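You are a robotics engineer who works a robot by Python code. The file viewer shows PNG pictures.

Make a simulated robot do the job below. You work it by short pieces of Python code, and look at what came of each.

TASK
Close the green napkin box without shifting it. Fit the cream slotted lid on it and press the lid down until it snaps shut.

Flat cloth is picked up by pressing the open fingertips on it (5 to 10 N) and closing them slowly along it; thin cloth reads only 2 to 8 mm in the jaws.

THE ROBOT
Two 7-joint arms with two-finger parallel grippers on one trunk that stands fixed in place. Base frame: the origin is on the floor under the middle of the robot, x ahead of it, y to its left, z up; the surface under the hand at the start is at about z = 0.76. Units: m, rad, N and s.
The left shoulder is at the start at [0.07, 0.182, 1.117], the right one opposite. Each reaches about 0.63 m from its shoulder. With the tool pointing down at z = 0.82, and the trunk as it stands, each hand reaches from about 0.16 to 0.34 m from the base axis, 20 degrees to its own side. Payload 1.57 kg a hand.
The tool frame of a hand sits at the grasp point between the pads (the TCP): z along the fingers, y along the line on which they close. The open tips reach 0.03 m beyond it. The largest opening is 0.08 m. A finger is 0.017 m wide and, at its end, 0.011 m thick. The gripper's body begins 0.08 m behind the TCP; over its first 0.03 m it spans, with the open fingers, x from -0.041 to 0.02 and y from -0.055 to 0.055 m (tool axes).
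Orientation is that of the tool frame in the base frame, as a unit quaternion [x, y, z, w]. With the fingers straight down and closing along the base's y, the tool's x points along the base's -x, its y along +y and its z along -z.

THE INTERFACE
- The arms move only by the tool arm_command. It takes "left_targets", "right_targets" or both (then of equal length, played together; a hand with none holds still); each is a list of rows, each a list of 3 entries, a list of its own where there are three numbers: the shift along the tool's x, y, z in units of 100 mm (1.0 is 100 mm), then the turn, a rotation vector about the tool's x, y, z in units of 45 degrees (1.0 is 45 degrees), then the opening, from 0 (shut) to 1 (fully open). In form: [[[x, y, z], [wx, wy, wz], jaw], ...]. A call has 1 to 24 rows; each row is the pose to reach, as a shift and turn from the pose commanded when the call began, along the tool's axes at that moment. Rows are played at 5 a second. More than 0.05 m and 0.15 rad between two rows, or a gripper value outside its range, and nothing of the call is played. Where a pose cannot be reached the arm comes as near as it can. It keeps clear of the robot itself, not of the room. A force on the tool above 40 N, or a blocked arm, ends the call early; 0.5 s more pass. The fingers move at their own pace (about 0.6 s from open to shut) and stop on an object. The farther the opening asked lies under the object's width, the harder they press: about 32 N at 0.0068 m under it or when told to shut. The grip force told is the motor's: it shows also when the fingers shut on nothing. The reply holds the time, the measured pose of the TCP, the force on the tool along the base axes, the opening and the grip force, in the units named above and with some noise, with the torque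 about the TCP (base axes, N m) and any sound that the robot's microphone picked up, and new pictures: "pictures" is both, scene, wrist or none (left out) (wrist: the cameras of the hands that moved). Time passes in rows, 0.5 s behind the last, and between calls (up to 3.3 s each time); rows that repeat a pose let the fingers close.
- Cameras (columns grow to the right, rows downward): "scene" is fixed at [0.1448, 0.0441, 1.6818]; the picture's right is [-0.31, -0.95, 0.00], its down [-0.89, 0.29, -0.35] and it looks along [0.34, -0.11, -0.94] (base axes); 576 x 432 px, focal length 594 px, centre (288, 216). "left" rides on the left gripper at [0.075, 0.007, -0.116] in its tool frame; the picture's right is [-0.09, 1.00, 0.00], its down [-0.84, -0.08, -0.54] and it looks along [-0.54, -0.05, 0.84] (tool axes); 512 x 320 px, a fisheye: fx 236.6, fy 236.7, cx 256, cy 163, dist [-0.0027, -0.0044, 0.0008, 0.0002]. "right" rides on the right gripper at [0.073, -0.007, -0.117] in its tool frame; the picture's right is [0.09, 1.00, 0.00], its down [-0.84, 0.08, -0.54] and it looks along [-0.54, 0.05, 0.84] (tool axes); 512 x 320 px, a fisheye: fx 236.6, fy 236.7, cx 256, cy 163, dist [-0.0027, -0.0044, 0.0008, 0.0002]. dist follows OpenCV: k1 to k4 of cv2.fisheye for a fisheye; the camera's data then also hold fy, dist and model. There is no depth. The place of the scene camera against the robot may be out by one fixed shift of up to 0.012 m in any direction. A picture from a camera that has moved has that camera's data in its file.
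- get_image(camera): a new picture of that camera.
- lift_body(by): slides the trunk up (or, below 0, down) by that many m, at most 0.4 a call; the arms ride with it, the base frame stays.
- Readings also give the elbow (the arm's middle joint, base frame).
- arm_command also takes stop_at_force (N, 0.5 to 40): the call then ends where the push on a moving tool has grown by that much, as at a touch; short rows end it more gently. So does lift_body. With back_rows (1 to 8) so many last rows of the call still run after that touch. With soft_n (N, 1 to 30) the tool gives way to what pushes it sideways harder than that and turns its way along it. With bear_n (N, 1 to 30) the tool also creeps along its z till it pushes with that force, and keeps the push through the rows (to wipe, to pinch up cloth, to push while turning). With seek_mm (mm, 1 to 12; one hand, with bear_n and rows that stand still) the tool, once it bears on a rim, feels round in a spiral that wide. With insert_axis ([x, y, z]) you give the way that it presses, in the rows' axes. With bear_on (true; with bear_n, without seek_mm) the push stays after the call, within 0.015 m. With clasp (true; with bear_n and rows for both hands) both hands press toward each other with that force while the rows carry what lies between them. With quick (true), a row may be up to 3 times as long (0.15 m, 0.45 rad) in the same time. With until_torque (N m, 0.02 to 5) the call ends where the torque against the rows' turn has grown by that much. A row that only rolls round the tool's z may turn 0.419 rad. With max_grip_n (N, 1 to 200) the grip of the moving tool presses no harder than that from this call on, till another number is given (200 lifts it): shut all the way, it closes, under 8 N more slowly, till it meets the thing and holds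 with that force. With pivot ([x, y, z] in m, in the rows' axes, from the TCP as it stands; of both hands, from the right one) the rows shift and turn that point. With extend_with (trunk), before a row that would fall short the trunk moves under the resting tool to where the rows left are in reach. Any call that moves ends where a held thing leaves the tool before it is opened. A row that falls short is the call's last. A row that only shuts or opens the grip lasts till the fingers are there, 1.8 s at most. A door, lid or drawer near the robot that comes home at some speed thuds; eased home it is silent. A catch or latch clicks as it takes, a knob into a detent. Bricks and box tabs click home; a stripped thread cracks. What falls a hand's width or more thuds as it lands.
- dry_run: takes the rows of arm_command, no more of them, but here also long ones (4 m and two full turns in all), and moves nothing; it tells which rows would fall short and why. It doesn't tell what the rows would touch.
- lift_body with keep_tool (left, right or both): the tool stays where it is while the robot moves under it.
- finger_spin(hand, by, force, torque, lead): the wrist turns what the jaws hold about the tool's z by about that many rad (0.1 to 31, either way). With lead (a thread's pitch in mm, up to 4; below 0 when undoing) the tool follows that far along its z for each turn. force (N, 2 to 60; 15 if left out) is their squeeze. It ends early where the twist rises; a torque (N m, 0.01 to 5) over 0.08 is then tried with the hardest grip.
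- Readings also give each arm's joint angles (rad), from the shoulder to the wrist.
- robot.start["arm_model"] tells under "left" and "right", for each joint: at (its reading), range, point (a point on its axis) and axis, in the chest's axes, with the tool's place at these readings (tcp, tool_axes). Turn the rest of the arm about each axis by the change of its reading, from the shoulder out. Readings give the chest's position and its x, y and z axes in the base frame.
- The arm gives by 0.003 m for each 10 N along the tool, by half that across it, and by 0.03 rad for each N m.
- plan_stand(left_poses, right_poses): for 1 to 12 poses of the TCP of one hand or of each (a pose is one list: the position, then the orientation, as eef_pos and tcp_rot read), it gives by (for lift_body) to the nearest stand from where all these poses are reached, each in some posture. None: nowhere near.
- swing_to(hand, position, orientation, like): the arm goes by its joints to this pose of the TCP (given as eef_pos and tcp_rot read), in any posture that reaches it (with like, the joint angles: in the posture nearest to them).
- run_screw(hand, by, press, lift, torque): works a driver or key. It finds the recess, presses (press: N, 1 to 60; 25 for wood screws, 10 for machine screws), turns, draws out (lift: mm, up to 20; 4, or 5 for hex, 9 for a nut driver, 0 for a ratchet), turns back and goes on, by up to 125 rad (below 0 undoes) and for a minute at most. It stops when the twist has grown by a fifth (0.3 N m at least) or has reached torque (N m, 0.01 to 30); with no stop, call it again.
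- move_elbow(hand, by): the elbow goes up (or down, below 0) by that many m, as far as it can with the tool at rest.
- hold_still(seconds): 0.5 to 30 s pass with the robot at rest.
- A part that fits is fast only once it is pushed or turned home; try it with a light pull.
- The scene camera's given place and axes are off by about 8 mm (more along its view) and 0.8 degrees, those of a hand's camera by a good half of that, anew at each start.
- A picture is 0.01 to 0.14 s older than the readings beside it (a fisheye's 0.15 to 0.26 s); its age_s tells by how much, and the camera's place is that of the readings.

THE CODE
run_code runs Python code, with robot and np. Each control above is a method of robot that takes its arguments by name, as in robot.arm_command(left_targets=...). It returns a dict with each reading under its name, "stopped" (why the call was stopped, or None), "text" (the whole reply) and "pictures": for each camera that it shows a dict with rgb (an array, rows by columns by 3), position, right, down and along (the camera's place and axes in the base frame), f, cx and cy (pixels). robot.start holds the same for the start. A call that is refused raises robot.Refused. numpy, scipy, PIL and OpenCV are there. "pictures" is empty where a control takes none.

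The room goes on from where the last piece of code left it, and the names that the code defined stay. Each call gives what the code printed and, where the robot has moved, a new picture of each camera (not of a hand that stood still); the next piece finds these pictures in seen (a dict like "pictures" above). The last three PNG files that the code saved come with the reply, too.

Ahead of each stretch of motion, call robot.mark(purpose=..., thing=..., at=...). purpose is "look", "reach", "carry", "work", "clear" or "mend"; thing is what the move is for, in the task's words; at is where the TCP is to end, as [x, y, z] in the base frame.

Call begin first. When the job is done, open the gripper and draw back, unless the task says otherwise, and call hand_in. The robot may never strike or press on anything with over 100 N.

Request:
begin()

```text
The code runs in /workdir/runs/start0.
t: 0.0
left_eef_pos: [0.4101, 0.1297, 1.0447]
left_tcp_rot: [-0.001, 1.0, 0.0, 0.001]
left_wrist_force: [0.3, -0.1, -1.1]
left_torque: [0.02, 0.02, -0.02]
left_finger_gap: 0.08
left_finger_force: 0.0
left_joint angles: [1.908, 0.452, -1.475, 1.244, -1.354, 1.892, -2.299]
left_elbow: [0.2659, 0.2589, 1.1874]
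right_eef_pos: [0.4072, -0.2042, 1.1247]
right_tcp_rot: [0.001, 1.0, 0.0, 0.0]
right_wrist_force: [-0.7, 0.1, 0.0]
right_torque: [0.02, 0.05, 0.03]
right_finger_gap: 0.0799
right_finger_force: 0.1
right_joint angles: [2.248, 0.464, -1.808, 0.873, -1.147, 2.011, -2.709]
right_elbow: [0.2323, -0.2598, 1.2388]
trunk travel left (down, up): [-0.755, 0.185]
chest position: [0.0036, -0.0006, 1.1165]
chest axes: [[1.0, -0.0002, -0.0032], [0.0002, 1.0, 0.0003], [0.0032, -0.0003, 1.0]]
at 0 s; pictures: scene, right, left
```

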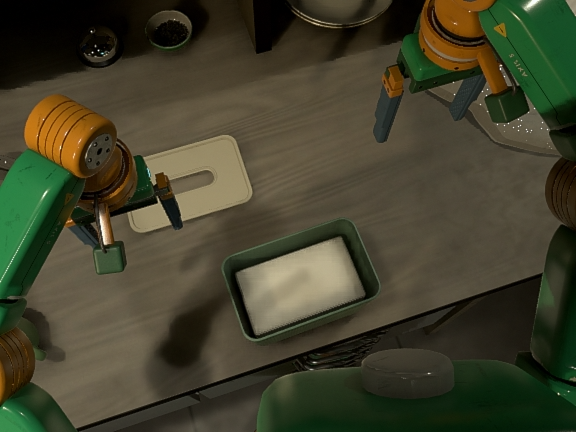

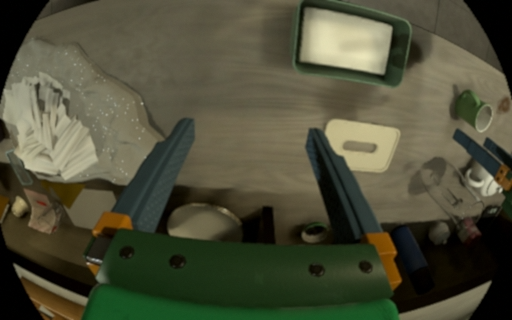

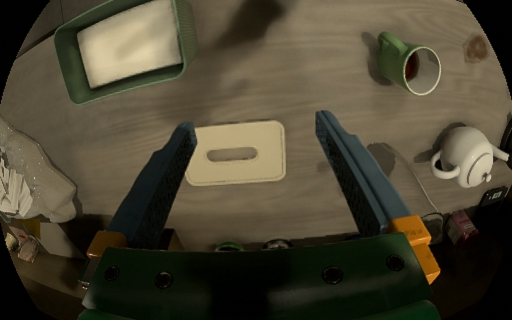

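```python
from PIL import Image
import cv2, json
print(robot.start.keys())
print(robot.start['text'])
P0=robot.start['pictures']
for k,p in P0.items():
    print(k,{a:b for a,b in p.items() if a!='rgb'})
    im=Image.fromarray(p['rgb']); im=im.resize((im.width*3,im.height*3),Image.BICUBIC); im.save(k+'_0.png')
print(robot.start['arm_model'])
```

```text
dict_keys(['stopped', 'text', 't', 'left_eef_pos', 'left_tcp_rot', 'left_wrist_force', 'left_torque', 'left_finger_gap', 'left_finger_force', 'left_joint angles', 'left_elbow', 'right_eef_pos', 'right_tcp_rot', 'right_wrist_force', 'right_torque', 'right_finger_gap', 'right_finger_force', 'right_joint angles', 'right_elbow', 'trunk travel left (down, up)', 'chest position', 'chest axes', 'pictures', 'arm_model'])
t: 0.0
left_eef_pos: [0.4101, 0.1297, 1.0447]
left_tcp_rot: [-0.001, 1.0, 0.0, 0.001]
left_wrist_force: [0.3, -0.1, -1.1]
left_torque: [0.02, 0.02, -0.02]
left_finger_gap: 0.08
left_finger_force: 0.0
left_joint angles: [1.908, 0.452, -1.475, 1.244, -1.354, 1.892, -2.299]
left_elbow: [0.2659, 0.2589, 1.1874]
right_eef_pos: [0.4072, -0.2042, 1.1247]
right_tcp_rot: [0.001, 1.0, 0.0, 0.0]
right_wrist_force: [-0.7, 0.1, 0.0]
right_torque: [0.02, 0.05, 0.03]
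right_finger_gap: 0.0799
right_finger_force: 0.1
right_joint angles: [2.248, 0.464, -1.808, 0.873, -1.147, 2.011, -2.709]
right_elbow: [0.2323, -0.2598, 1.2388]
trunk travel left (down, up): [-0.755, 0.185]
chest position: [0.0036, -0.0006, 1.1165]
chest axes: [[1.0, -0.0002, -0.0032], [0.0002, 1.0, 0.0003], [0.0032, -0.0003, 1.0]]
scene {'position': array([0.1448, 0.0441, 1.6818]), 'right': array([-0.3081, -0.9514,  0.    ]), 'down': array([-0.8901,  0.2883, -0.3529]), 'along': array([ 0.3358, -0.1087, -0.9356]), 'f': 593.5, 'cx': 288.0, 'cy': 216.0, 'age_s': 0.035}
right {'position': array([ 0.3344, -0.2101,  1.2424]), 'right': array([-0.0904,  0.9959,  0.001 ]), 'down': array([0.8368, 0.0754, 0.5422]), 'along': array([ 0.5399,  0.0499, -0.8402]), 'f': 236.6, 'cx': 256.0, 'cy': 163.0, 'fy': 236.7, 'dist': array([-0.0027, -0.0044,  0.0008,  0.0002]), 'model': 'fisheye', 'age_s': 0.207}
left {'position': array([0.3359, 0.1369, 1.1616]), 'right': array([9.030e-02, 9.959e-01, 1.000e-04]), 'down': array([ 0.8369, -0.0759,  0.5421]), 'along': array([ 0.5398, -0.0489, -0.8404]), 'f': 236.6, 'cx': 256.0, 'cy': 163.0, 'fy': 236.7, 'dist': array([-0.0027, -0.0044,  0.0008,  0.0002]), 'model': 'fisheye', 'age_s': 0.205}
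{'left': {'at': [1.90712, 0.45256, -1.47428, 1.24459, -1.35403, 1.89211, -2.29773], 'range': [[-1.15192, 2.96706], [-0.40143, 2.56563], [-2.56563, 2.56563], [0.03491, 2.51327], [-2.86234, 2.86234], [-2.00713, 2.00713], [-3.00197, 3.00197]], 'point': [[0.0664, 0.1301, 0.0], [0.0664, 0.1823, 0.0], [0.122, 0.211, 0.0196], [0.2601, 0.2578, 0.0706], [0.316, 0.2279, 0.0959], [0.4024, 0.1308, 0.1397], [0.4027, 0.1308, 0.0847]], 'axis': [[0.0, -1.0, 0.0003], [-0.333, 0.0003, 0.9429], [-0.848, -0.4373, -0.2994], [0.3712, -0.0869, -0.9245], [-0.63, 0.7078, -0.3195], [0.746, 0.666, 0.0042], [-0.0058, 0.0001, 1.0]], 'slides': [False, False, False, False, False, False, False], 'tcp': [0.4036, 0.1308, -0.0703], 'tool_axes': [[-1.0, -0.0018, -0.0058], [-0.0018, 1.0, -0.0001], [0.0058, -0.0001, -1.0]]}, 'right': {'at': [2.24868, 0.46338, -1.80799, 0.87249, -1.14738, 2.01079, -2.7084], 'range': [[-1.15192, 2.96706], [-0.40143, 2.56563], [-2.56563, 2.56563], [0.03491, 2.51327], [-2.86234, 2.86234], [-2.00713, 2.00713], [-3.00197, 3.00197]], 'point': [[0.0664, -0.1295, 0.0001], [0.0664, -0.1817, 0.0001], [0.1119, -0.211, 0.037], [0.229, -0.2598, 0.1251], [0.2868, -0.2556, 0.1614], [0.399, -0.2037, 0.2205], [0.3994, -0.2037, 0.1655]], 'axis': [[0.0, -1.0, 0.0003], [0.6297, -0.0002, -0.7769], [0.6949, -0.4468, 0.5634], [-0.5304, 0.2104, 0.8212], [0.8187, 0.3786, 0.4318], [-0.4186, 0.9082, -0.0027], [0.007, 0.0002, -1.0]], 'slides': [False, False, False, False, False, False, False], 'tcp': [0.4005, -0.2036, 0.0105], 'tool_axes': [[-1.0, 0.0013, -0.007], [0.0013, 1.0, 0.0002], [0.007, 0.0002, -1.0]]}}
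at 0 s; pictures: scene_0.png, right_0.png, left_0.png
```

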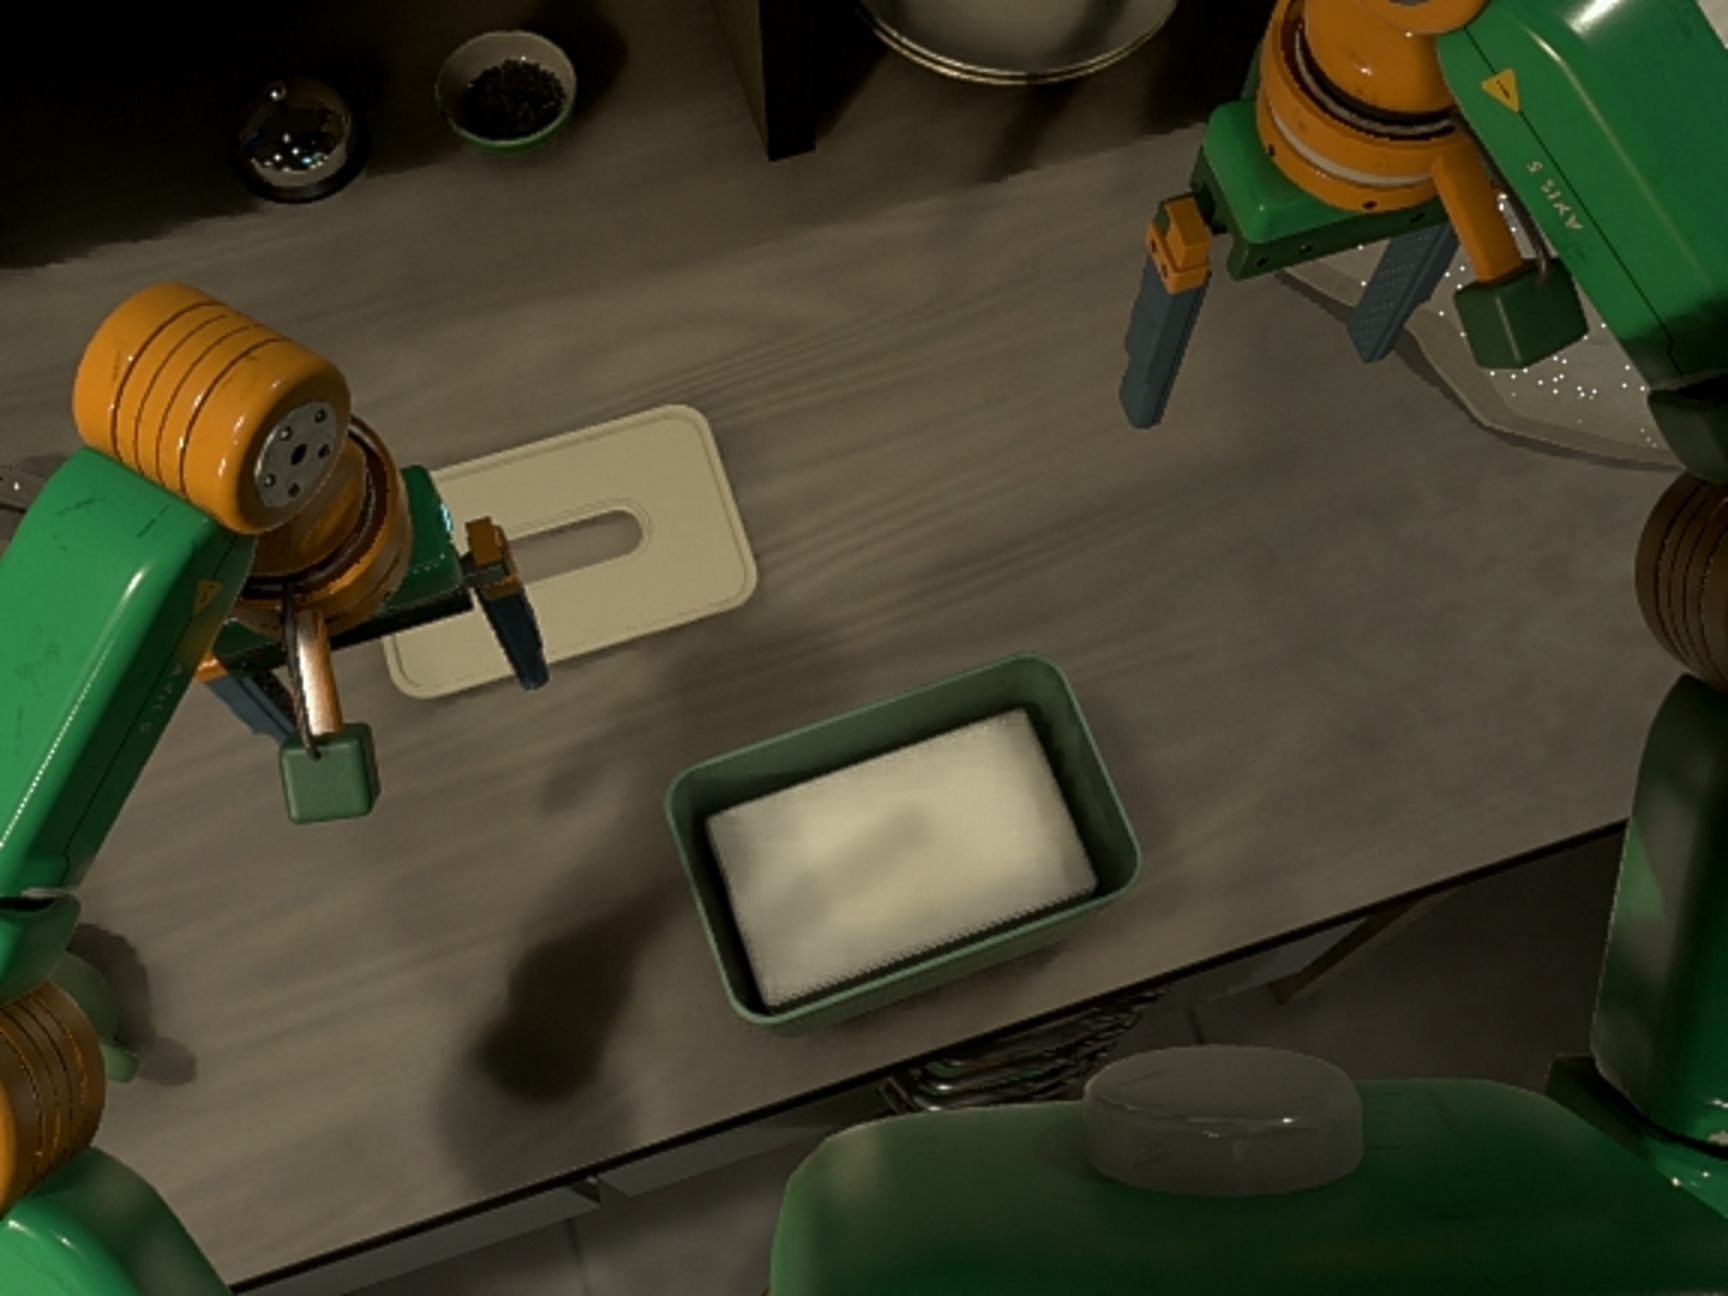

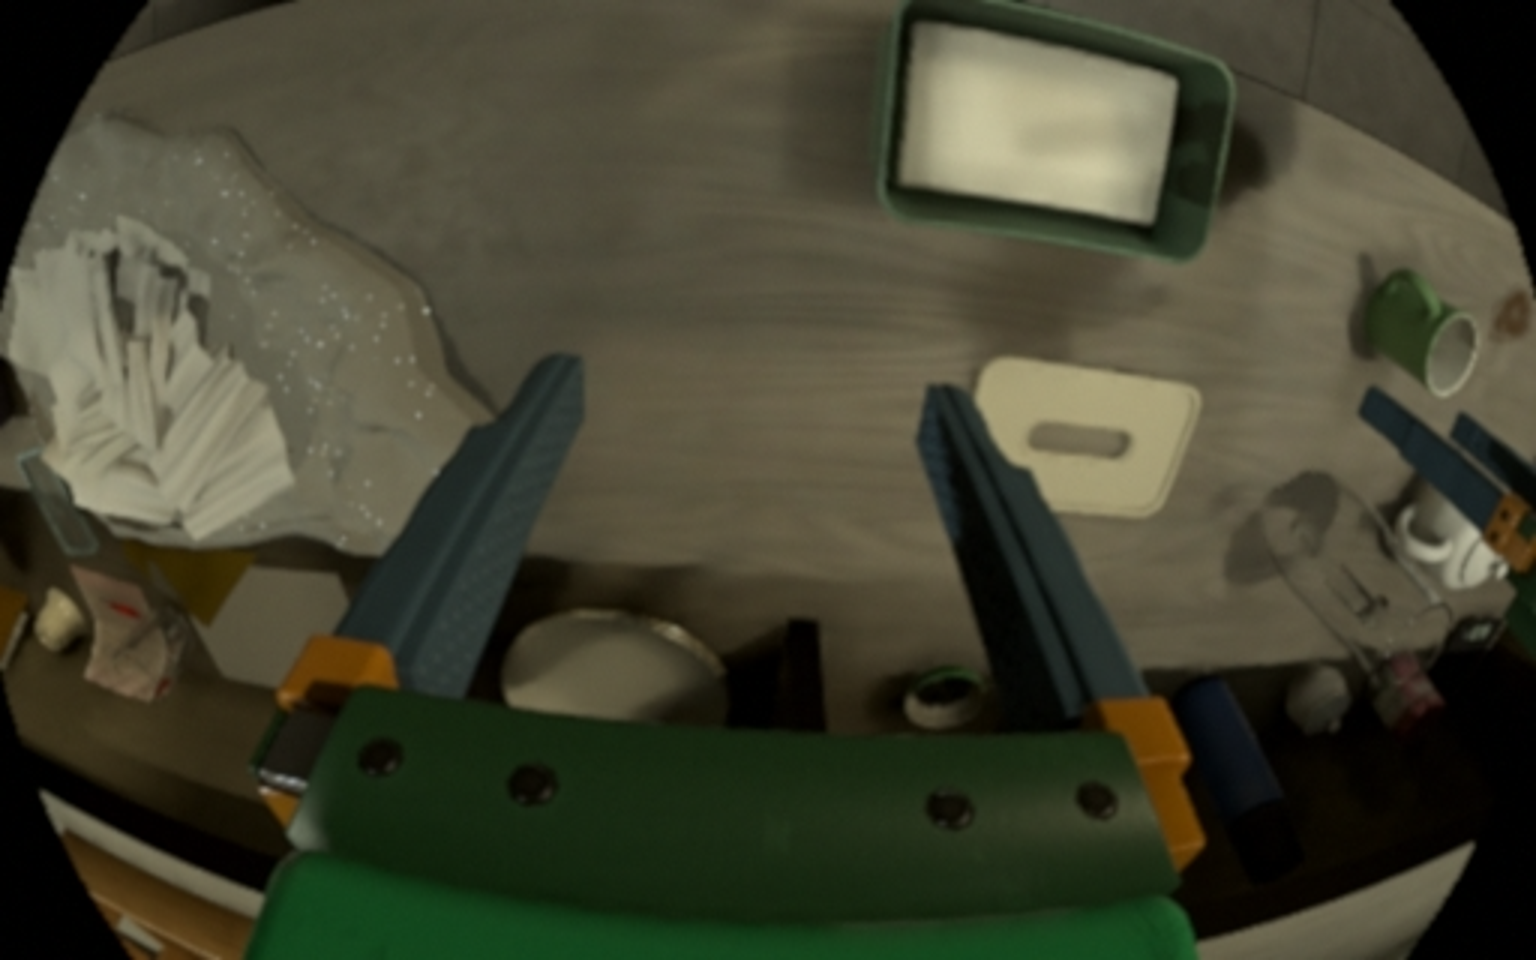

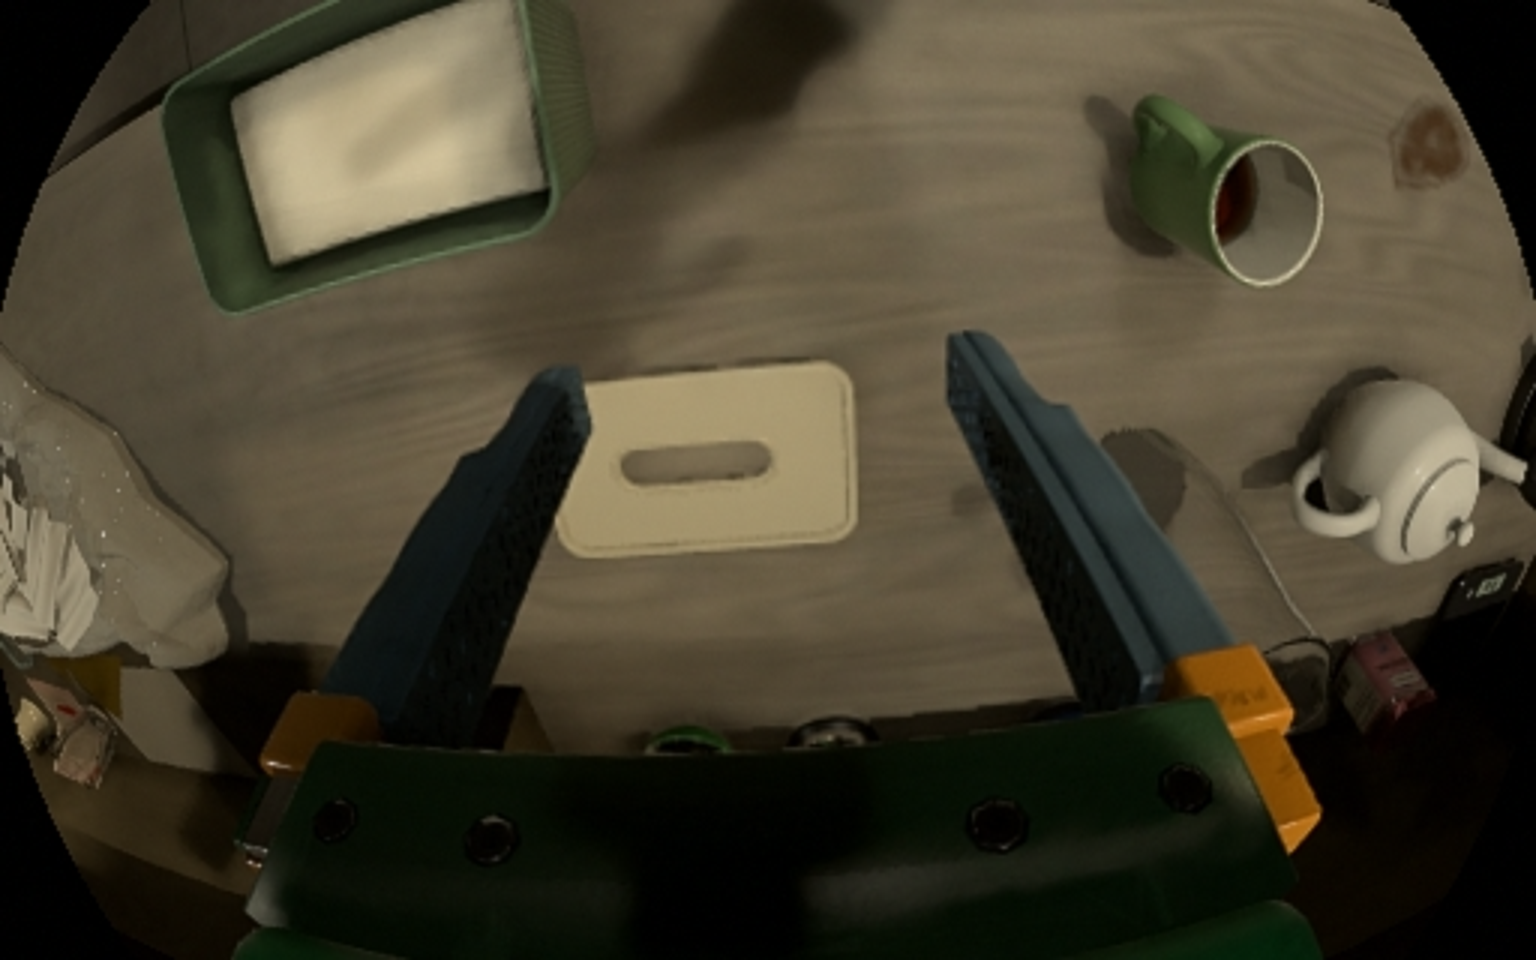

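```python
from scipy.spatial.transform import Rotation as Rot
from scipy.optimize import least_squares
def camR(p): return np.stack([p['right'],p['down'],p['along']],1)
def proj(p,X):
    X=np.atleast_2d(X); c=(X-p['position'])@camR(p)
    if p.get('model')=='fisheye':
        r=np.hypot(c[:,0],c[:,1]); th=np.arctan2(r,c[:,2]); k=p['dist']
        td=th*(1+k[0]*th**2+k[1]*th**4+k[2]*th**6+k[3]*th**8)
        s=td/np.maximum(r,1e-12)
        return np.stack([p['cx']+p['f']*c[:,0]*s,p['cy']+p['fy']*c[:,1]*s],1)
    return np.stack([p['cx']+p['f']*c[:,0]/c[:,2],p['cy']+p['f']*c[:,1]/c[:,2]],1)
def ray(p,uv):
    uv=np.atleast_2d(np.array(uv,float))
    x=(uv[:,0]-p['cx'])/p['f']; y=(uv[:,1]-p['cy'])/p.get('fy',p['f'])
    if p.get('model')=='fisheye':
        td=np.hypot(x,y); th=td.copy(); k=p['dist']
        for i in range(20): th=td/(1+k[0]*th**2+k[1]*th**4+k[2]*th**6+k[3]*th**8)
        s=np.sin(th)/np.maximum(td,1e-12)
        c=np.stack([x*s,y*s,np.cos(th)],1)
    else:
        c=np.stack([x,y,np.ones_like(x)],1); c/=np.linalg.norm(c,axis=1)[:,None]
    return c@camR(p).T
def onz(p,uv,z):
    d=ray(p,uv); t=(z-p['position'][2])/d[:,2]
    return p['position']+d*t[:,None]
def avg(cam,n=8):
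    ims=[]
    for i in range(n):
        r=robot.get_image(camera=cam); p=r['pictures'][cam]; ims.append(p['rgb'].astype(float))
    q=dict(p); q['rgb']=np.mean(ims,0); return q
def crop(p,box,s,name,gain=1.4):
    a=np.clip(p['rgb']*gain,0,255).astype(np.uint8)
    im=Image.fromarray(a).crop(box); im=im.resize((im.width*s,im.height*s),Image.BICUBIC); im.save(name)
A0={c:avg(c) for c in ['scene','left','right']}
crop(A0['scene'],(110,120,270,245),9,'a.png')
crop(A0['scene'],(205,205,395,355),8,'b.png',1.8)
crop(A0['left'],(175,105,300,200),11,'c.png')
print(robot.get_image(camera='scene')['text'])
print(onz(A0['scene'],np.array([[700,400],[765,598],[405,705]])/3,0.765))
print(onz(A0['left'],np.array([[850,358],[858,538],[555,560]])/3,0.765))
print(onz(A0['right'],np.array([[985,355],[1208,387],[1155,520]])/3,0.765))
```

```text
taken
[[ 0.64967371 -0.01922037  0.765     ]
 [ 0.51909745 -0.01918233  0.765     ]
 [ 0.51923834  0.1852594   0.765     ]]
[[ 0.50156813  0.17152816  0.765     ]
 [ 0.63703158  0.17296436  0.765     ]
 [ 0.6384676  -0.04821855  0.765     ]]
[[ 0.50876841 -0.03190073  0.765     ]
 [ 0.50623449  0.17782495  0.765     ]
 [ 0.64300504  0.17675202  0.765     ]]
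at 0 s; pictures: a.png, b.png, c.png
```

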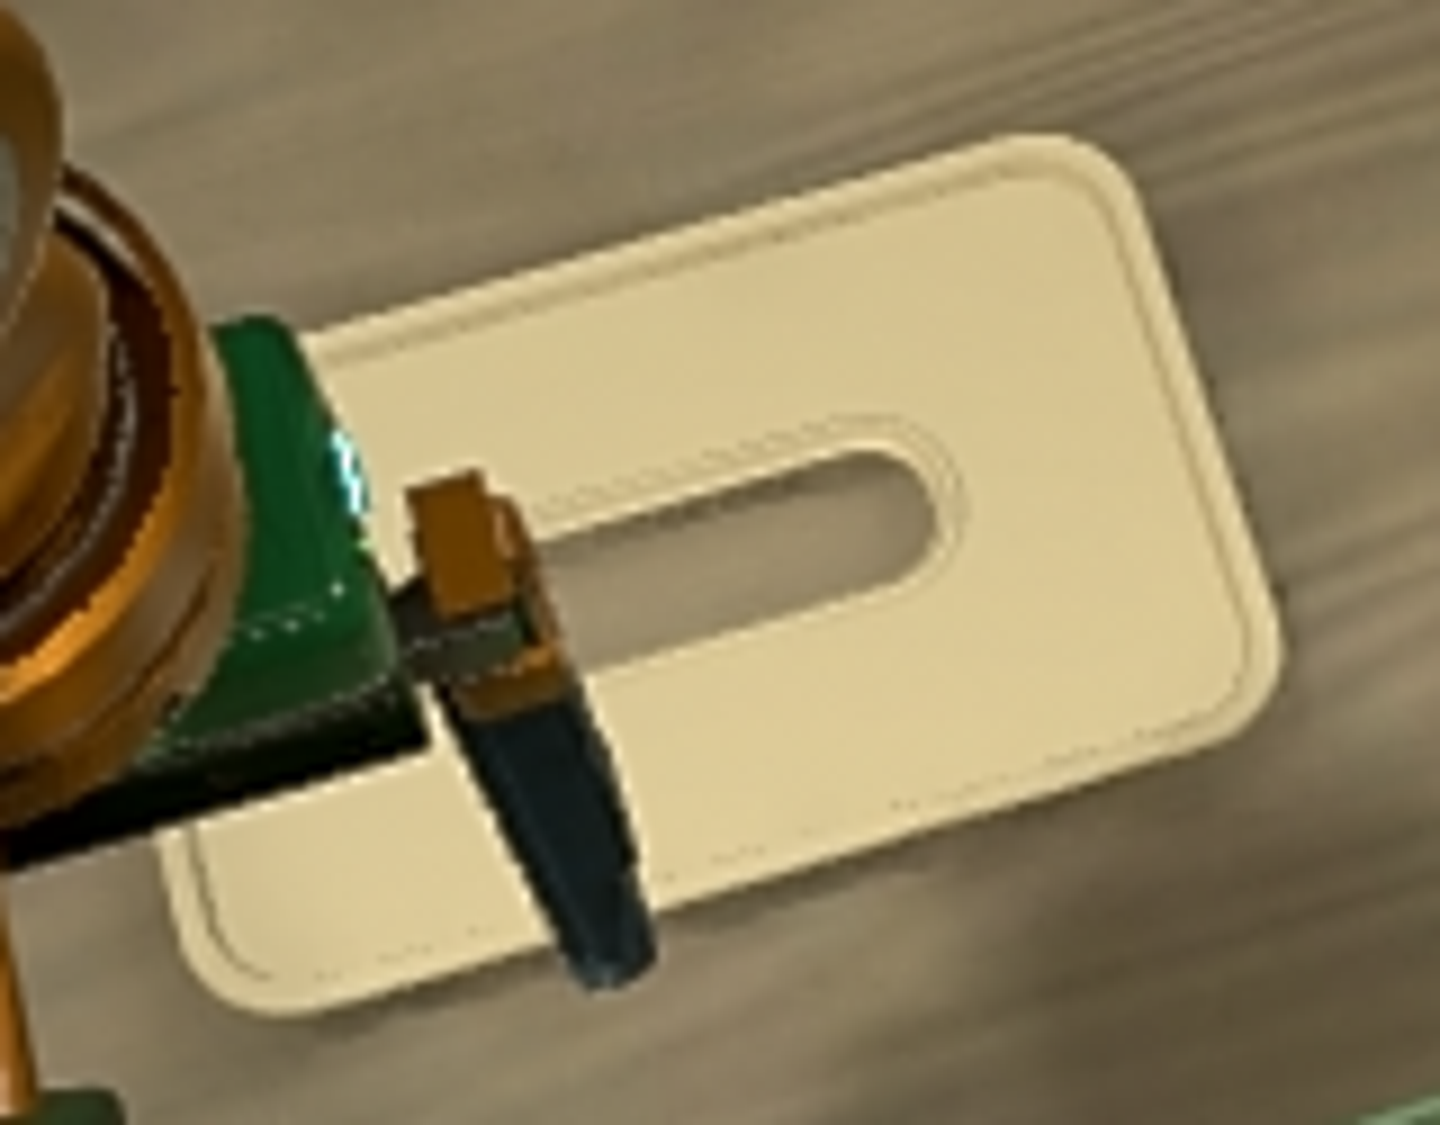

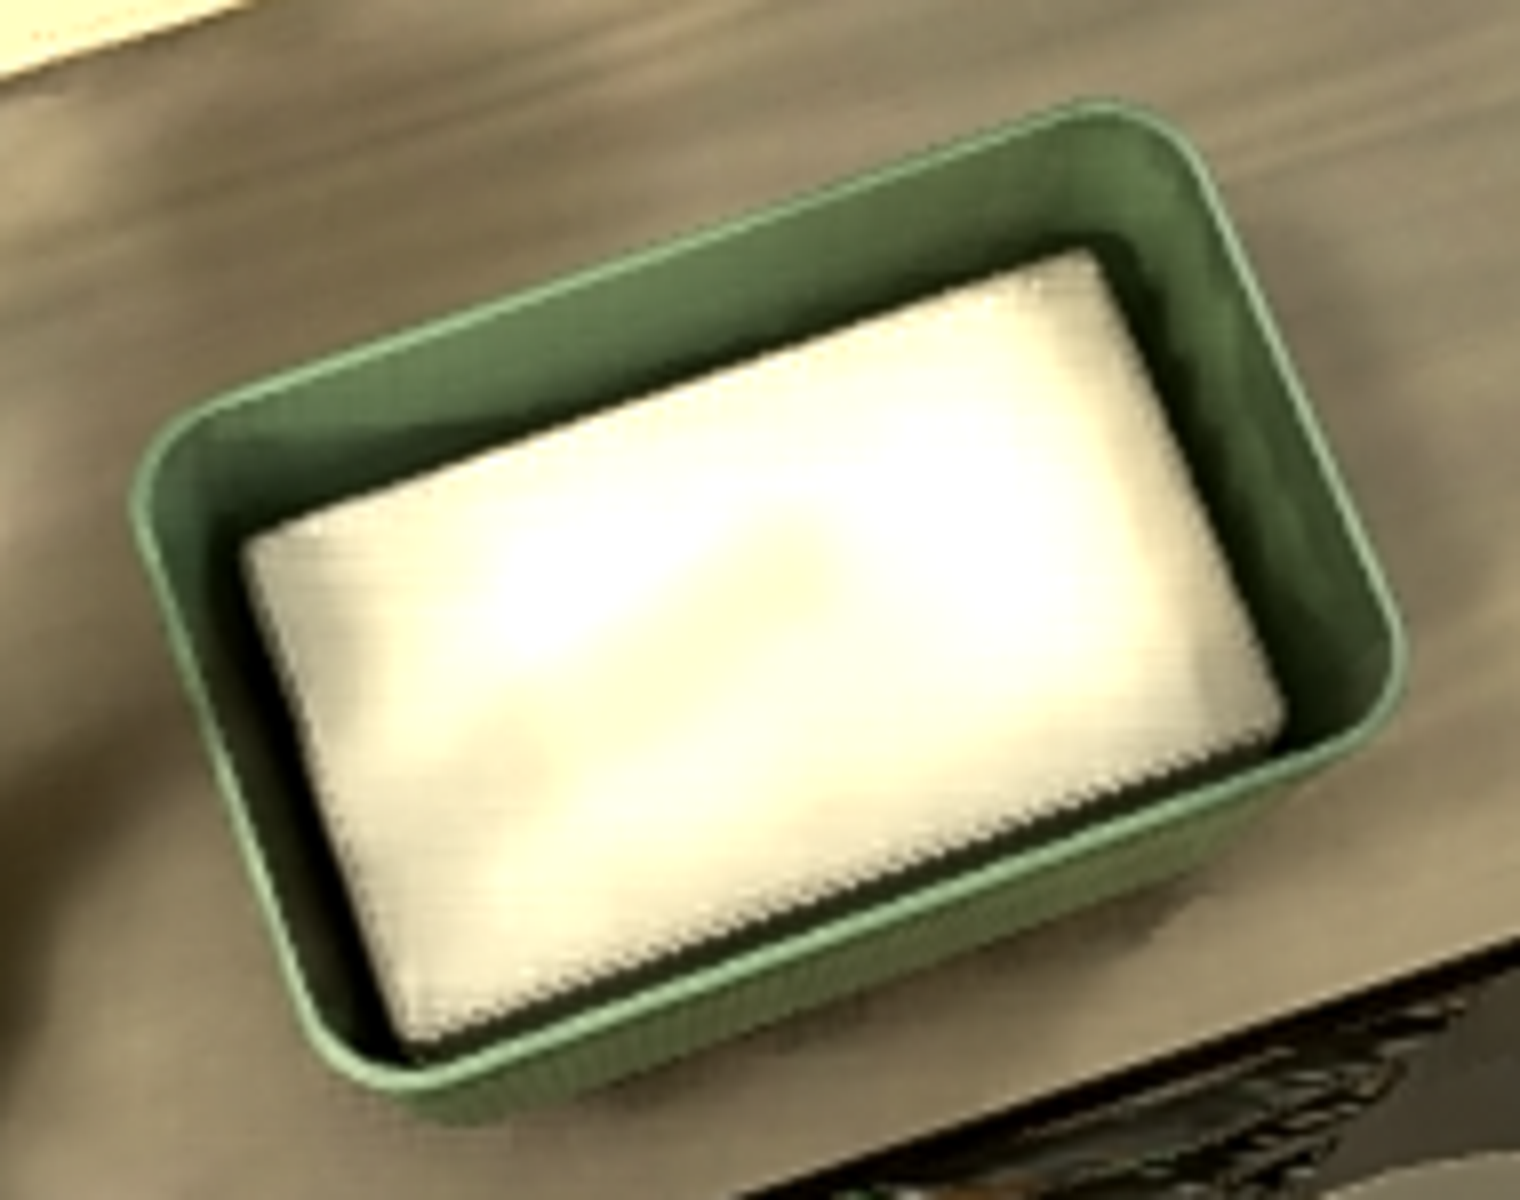

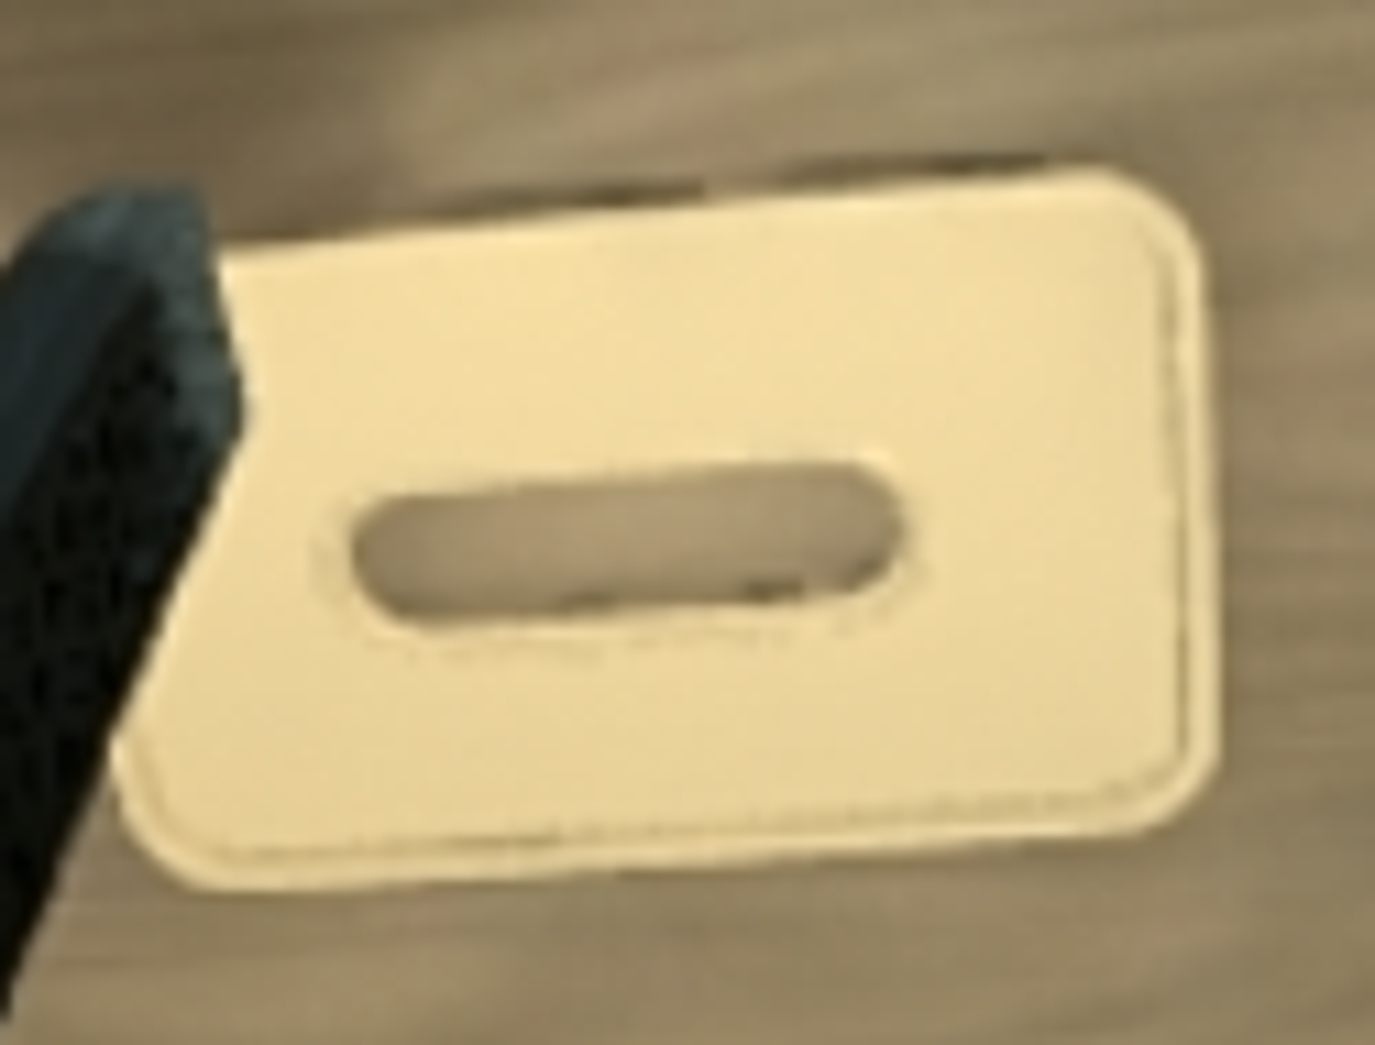

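```python
from scipy.ndimage import map_coordinates, gaussian_filter
from PIL import ImageDraw
def ortho(p,z,xr,yr,res=0.0005):
    xs=np.arange(xr[1],xr[0],-res); ys=np.arange(yr[1],yr[0],-res)
    X,Y=np.meshgrid(xs,ys,indexing='ij')
    uv=proj(p,np.stack([X.ravel(),Y.ravel(),np.full(X.size,z)],1))
    return np.stack([map_coordinates(p['rgb'][...,c].astype(float),[uv[:,1]-.5,uv[:,0]-.5],order=3).reshape(X.shape) for c in range(3)],-1)
for z in [0.83,0.85,0.87]:
    print(z)
    print(onz(A0['scene'],np.array([[655,780],[1052,642],[1150,885],[748,1037]])/3,z).round(4))
    print(onz(A0['left'],np.array([[560,232],[220,320],[155,92]])/3,z).round(4))
    print(onz(A0['right'],np.array([[1207,266],[875,217],[1240,62]])/3,z).round(4))
crop(A0['left'],(40,0,215,115),8,'a.png',1.8)
crop(A0['right'],(280,0,425,100),9,'b.png',1.8)
crop(A0['right'],(310,105,415,185),12,'c.png',1.5)
```

```text
0.83
[[ 0.4158  0.0657  0.83  ]
 [ 0.424  -0.1475  0.83  ]
 [ 0.2903 -0.1493  0.83  ]
 [ 0.2806  0.0578  0.83  ]]
[[ 0.3939  0.0315  0.83  ]
 [ 0.3983 -0.2006  0.83  ]
 [ 0.2478 -0.2076  0.83  ]]
[[ 0.3963  0.0909  0.83  ]
 [ 0.4064 -0.1407  0.83  ]
 [ 0.254   0.0816  0.83  ]]
0.85
[[ 0.4094  0.0652  0.85  ]
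 [ 0.4174 -0.143   0.85  ]
 [ 0.2869 -0.1448  0.85  ]
 [ 0.2774  0.0575  0.85  ]]
[[ 0.3904  0.0379  0.85  ]
 [ 0.3945 -0.1802  0.85  ]
 [ 0.2531 -0.1869  0.85  ]]
[[ 0.3933  0.0763  0.85  ]
 [ 0.403  -0.144   0.85  ]
 [ 0.2579  0.0674  0.85  ]]
0.87
[[ 0.4031  0.0647  0.87  ]
 [ 0.4109 -0.1385  0.87  ]
 [ 0.2835 -0.1403  0.87  ]
 [ 0.2742  0.0571  0.87  ]]
[[ 0.3869  0.0442  0.87  ]
 [ 0.3908 -0.1599  0.87  ]
 [ 0.2584 -0.1661  0.87  ]]
[[ 0.3903  0.0617  0.87  ]
 [ 0.3995 -0.1474  0.87  ]
 [ 0.2618  0.0533  0.87  ]]
at 0 s; pictures: a.png, b.png, c.png
```

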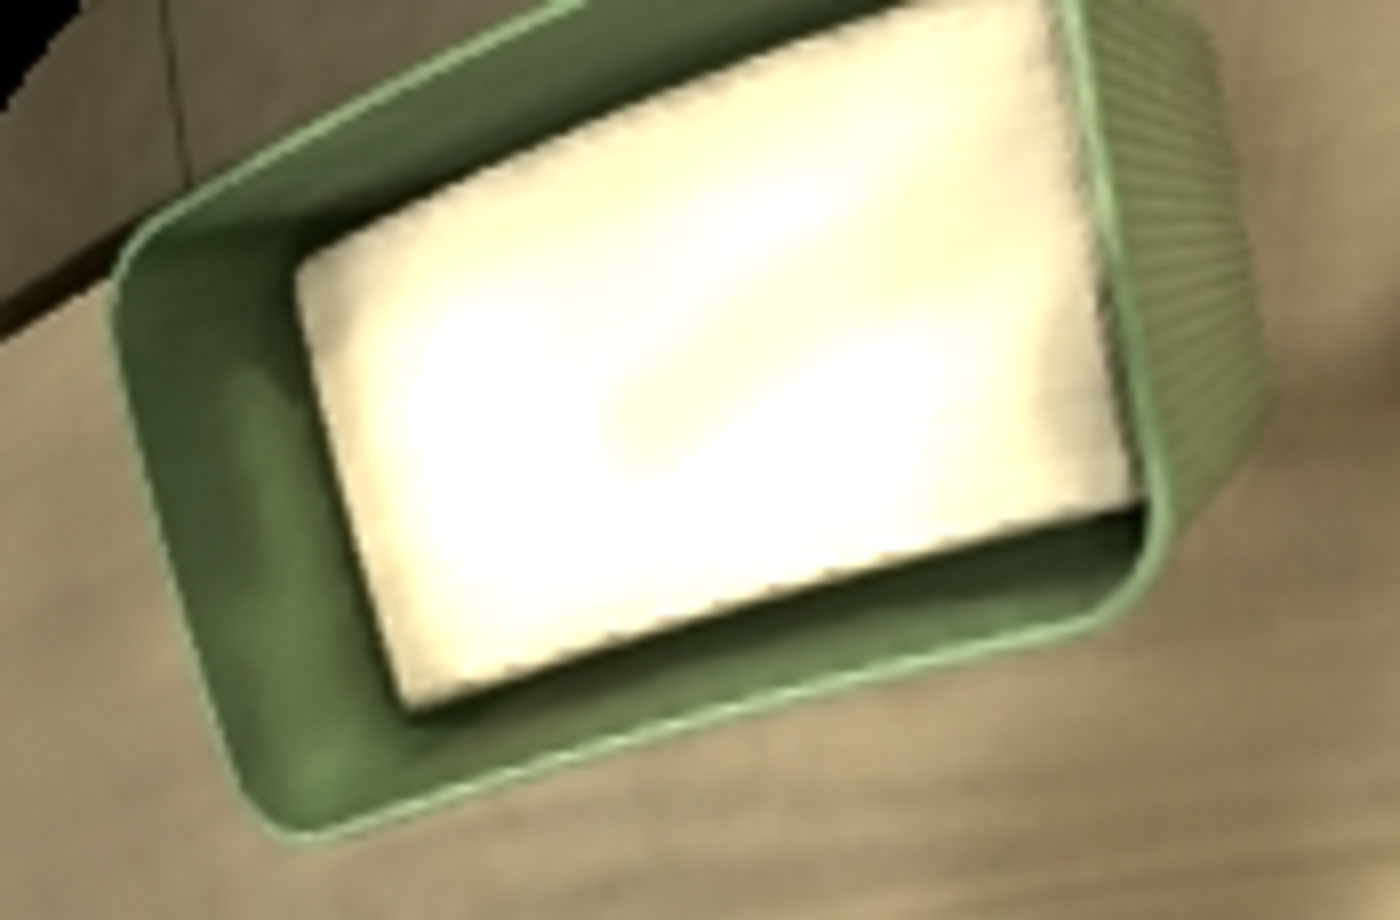

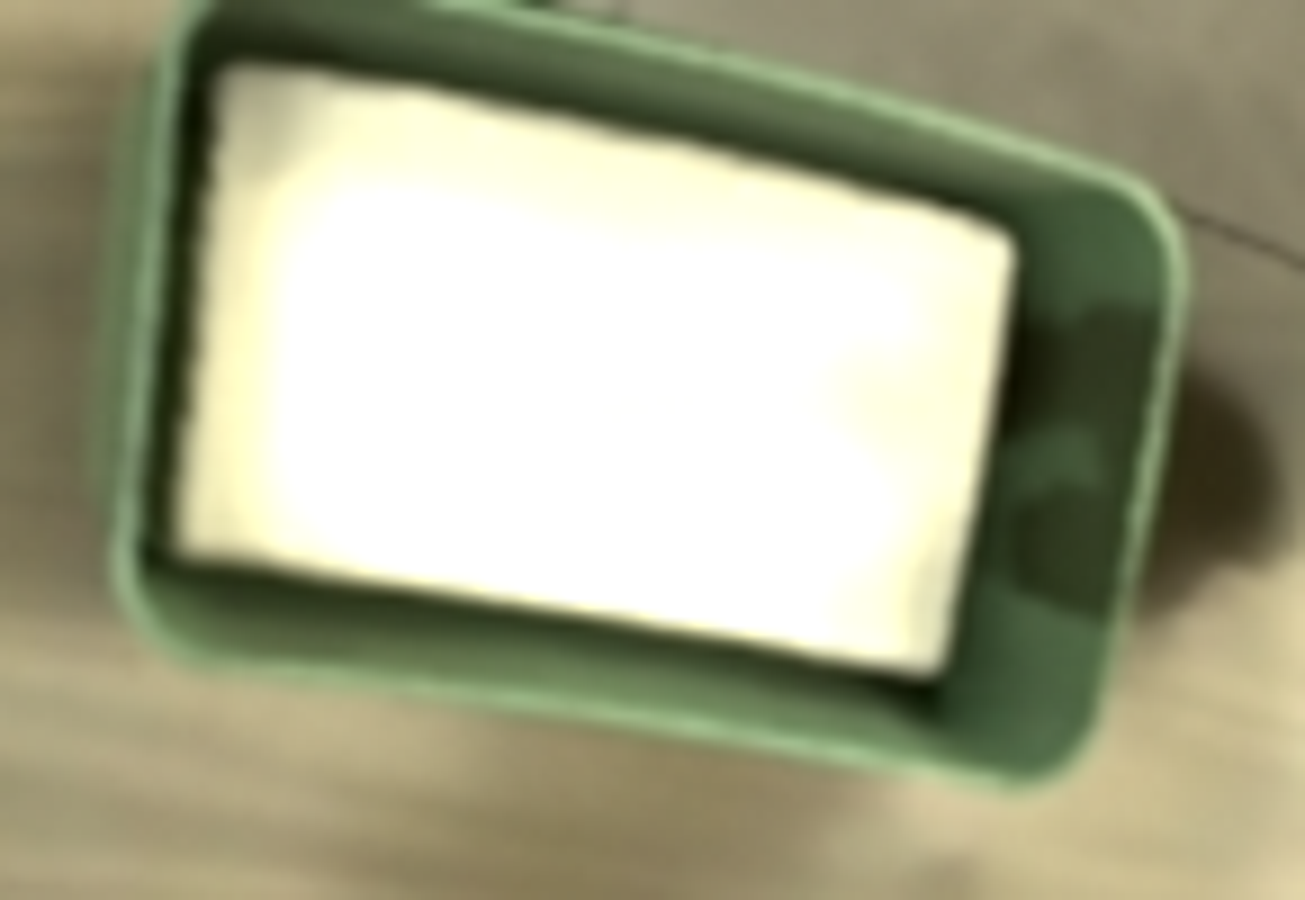

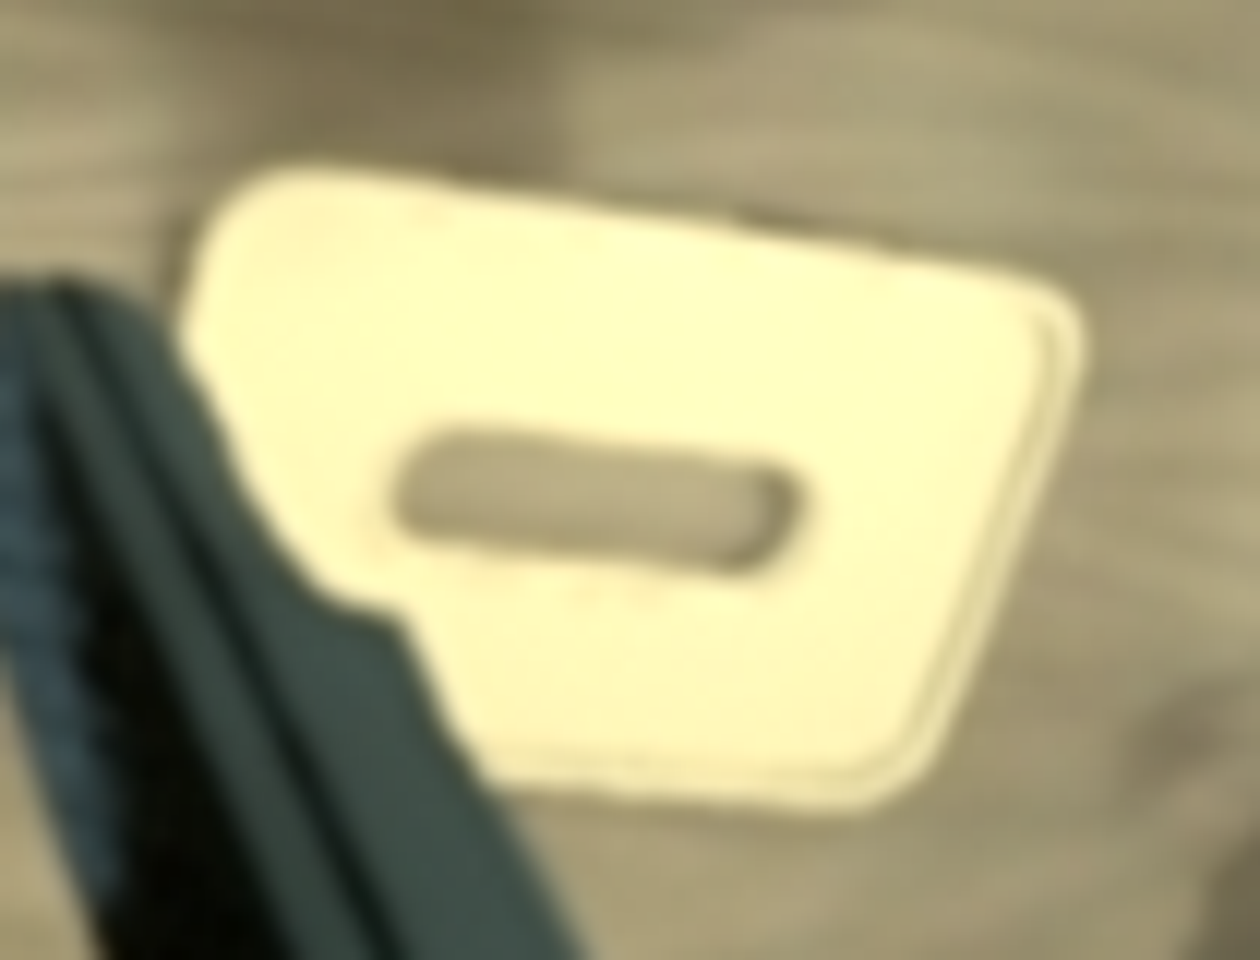

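```python
def rr_pts(a,b,r,step=0.003):
    # half sizes a (x) b (y)
    P=[];N=[]
    for sx,sy,a0 in [(1,1,0),(-1,1,90),(-1,-1,180),(1,-1,270)]:
        for t in np.radians(np.linspace(a0,a0+90,max(3,int(r*1.57/step))+1)[:-1]):
            n=np.array([np.cos(t),np.sin(t)]); P.append(np.array([sx*(a-r),sy*(b-r)])+r*n); N.append(n)
    for s in (1,-1):
        for y in np.arange(-(b-r),b-r,step): P.append([s*a,y]);N.append([s,0])
        for x in np.arange(-(a-r),a-r-1e-9,step): P.append([x,s*b]);N.append([0,s])
    return np.array(P,float),np.array(N,float)
def rr_sd(q,a,b,r):
    d=np.abs(q)-np.array([a-r,b-r]); return np.linalg.norm(np.maximum(d,0),axis=1)+np.minimum(d.max(1),0)-r
def Rz(t): return Rot.from_rotvec([0,0,t]).as_matrix()
def edges(p,c,R,a,b,r,mode,w=3,thr=8,step=0.003):
    P,N=rr_pts(a,b,r,step); P=np.c_[P,np.zeros(len(P))]; N=np.c_[N,np.zeros(len(N))]
    u=proj(p,c+P@R.T); n=proj(p,c+(P+N*0.001)@R.T)-u
    T=np.c_[-N[:,1],N[:,0],N[:,2]]; t=proj(p,c+(P+T*0.001)@R.T)-u; t/=np.linalg.norm(t,axis=1)[:,None]
    n=n-t*(n*t).sum(1)[:,None]; n/=np.linalg.norm(n,axis=1)[:,None]
    im=p['rgb'].astype(float); H,W=im.shape[:2]
    g=gaussian_filter(im[...,1] if mode=='ridge' else im[...,:2].mean(-1),0.5)
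    s=np.arange(-w,w+.01,0.1); out=[]
    S=lambda I,q: map_coordinates(I,[q[:,1]-.5,q[:,0]-.5],order=3,prefilter=False)
    from scipy.ndimage import spline_filter
    gf=spline_filter(g); rb=spline_filter(im[...,0]-im[...,2])
    for ui,ni in zip(u,n):
        if not(3<ui[0]<W-3 and 3<ui[1]<H-3): continue
        q=ui+s[:,None]*ni
        if mode=='ridge': v=S(gf,q)-0.5*(S(gf,q+1.2*ni)+S(gf,q-1.2*ni))
        elif mode=='out': v=S(gf,q-0.5*ni)-S(gf,q+0.5*ni)
        else: v=-(S(gf,q-0.5*ni)-S(gf,q+0.5*ni))
        k=v.argmax()
        if 0<k<len(s)-1 and v[k]>thr:
            if mode!='ridge':
                sg=1 if mode=='out' else -1
                o=np.array([q[k]+sg*2.5*ni,q[k]+sg*4*ni])
                if S(rb,o).min()<10: continue
            out.append(q[k])
    return np.array(out)
def plane_res(p,uv,c,R,a,b,r):
    d=ray(p,uv)@R; o=(p['position']-c)@R; t=-o[2]/d[:,2]; q=o+d*t[:,None]
    return rr_sd(q[:,:2],a,b,r)
def fit1(p,x0,z,mode,ws=(5,3,2),thr=8,stad=False):
    x=np.array(x0,float)
    for w in ws:
        uv=edges(p,np.r_[x[:2],z],Rz(x[2]),x[3],x[4],x[3] if stad else x[5],mode,w,thr)
        f=lambda x: plane_res(p,uv,np.r_[x[:2],z],Rz(x[2]),x[3],x[4],x[3] if stad else x[5])*1000
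        x=least_squares(f,x,loss='cauchy',f_scale=0.5,x_scale=0.01).x
    r=f(x); k=np.abs(r)<1.0
    return x,uv[k],r[k].std()
E={}
for cam,x0 in [('scene',[0.343,-0.039,0.04,0.063,0.099,0.018]),('left',[0.324,-0.06,0.04,0.064,0.101,0.018]),('right',[0.33,-0.046,0.04,0.064,0.102,0.018])]:
    x,uv,s=fit1(A0[cam],x0,0.87,'ridge',thr=3); E[cam,'box']=uv; print(cam,'box',x.round(4),len(uv),s)
for cam,x0 in [('scene',[0.584,0.083,0,0.065,0.102,0.018]),('left',[0.569,0.063,0,0.068,0.109,0.018]),('right',[0.575,0.073,0,0.068,0.105,0.018])]:
    x,uv,s=fit1(A0[cam],x0,0.765,'out'); E[cam,'lid']=uv; print(cam,'lid',x.round(4),len(uv),s)
    x,uv,s=fit1(A0[cam],[x[0],x[1],x[2],0.014,0.053,0.014],0.765,'in',stad=True); E[cam,'slot']=uv; print(cam,'slot',x.round(4),len(uv),s)
def show(p,pts,name,box=None,s=4,gain=1.4):
    a=np.clip(p['rgb']*gain,0,255).astype(np.uint8); im=Image.fromarray(a)
    box=box or (0,0,im.width,im.height); im=im.crop(box); im=im.resize((im.width*s,im.height*s),Image.BICUBIC); d=ImageDraw.Draw(im)
    for uv,col in zip(pts,['red','cyan','magenta','blue','yellow']*3):
        for u,v in uv:
            u=(u-box[0])*s; v=(v-box[1])*s; d.ellipse([u-1.5,v-1.5,u+1.5,v+1.5],fill=col)
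    im.save(name)
show(A0['scene'],[E['scene',k] for k in ('box','lid','slot')],'a.png',(110,120,400,360),5)
show(A0['left'],[E['left',k] for k in ('box','lid','slot')],'b.png',(40,0,300,200),5)
show(A0['right'],[E['right',k] for k in ('box','lid','slot')],'c.png',(270,0,430,190),5)
```

```text
scene box [ 0.3434 -0.0393  0.0354  0.0626  0.1004  0.0195] 206 0.18907057931130322
left box [ 0.3232 -0.0603  0.0324  0.0648  0.1048  0.0209] 169 0.2413793473497731
right box [ 0.3332 -0.0468  0.0375  0.0627  0.1012  0.019 ] 168 0.24422764988215243
scene lid [0.5855 0.0846 0.     0.0669 0.1044 0.0215] 170 0.20232013872486812
scene slot [ 0.5823  0.0865 -0.0011  0.0145  0.0519  0.014 ] 57 0.24901681511575052
left lid [0.5709 0.0668 0.0022 0.0681 0.1063 0.0222] 171 0.42488140713875916
left slot [ 5.668e-01  6.820e-02 -2.000e-04  1.420e-02  5.010e-02  1.400e-02] 77 0.4098773184112572
right lid [0.5747 0.0736 0.     0.0669 0.1055 0.0227] 151 0.3574972059998262
right slot [0.5713 0.0698 0.0021 0.0139 0.0484 0.014 ] 76 0.38313383033086396
at 0 s; pictures: a.png, b.png, c.png
```

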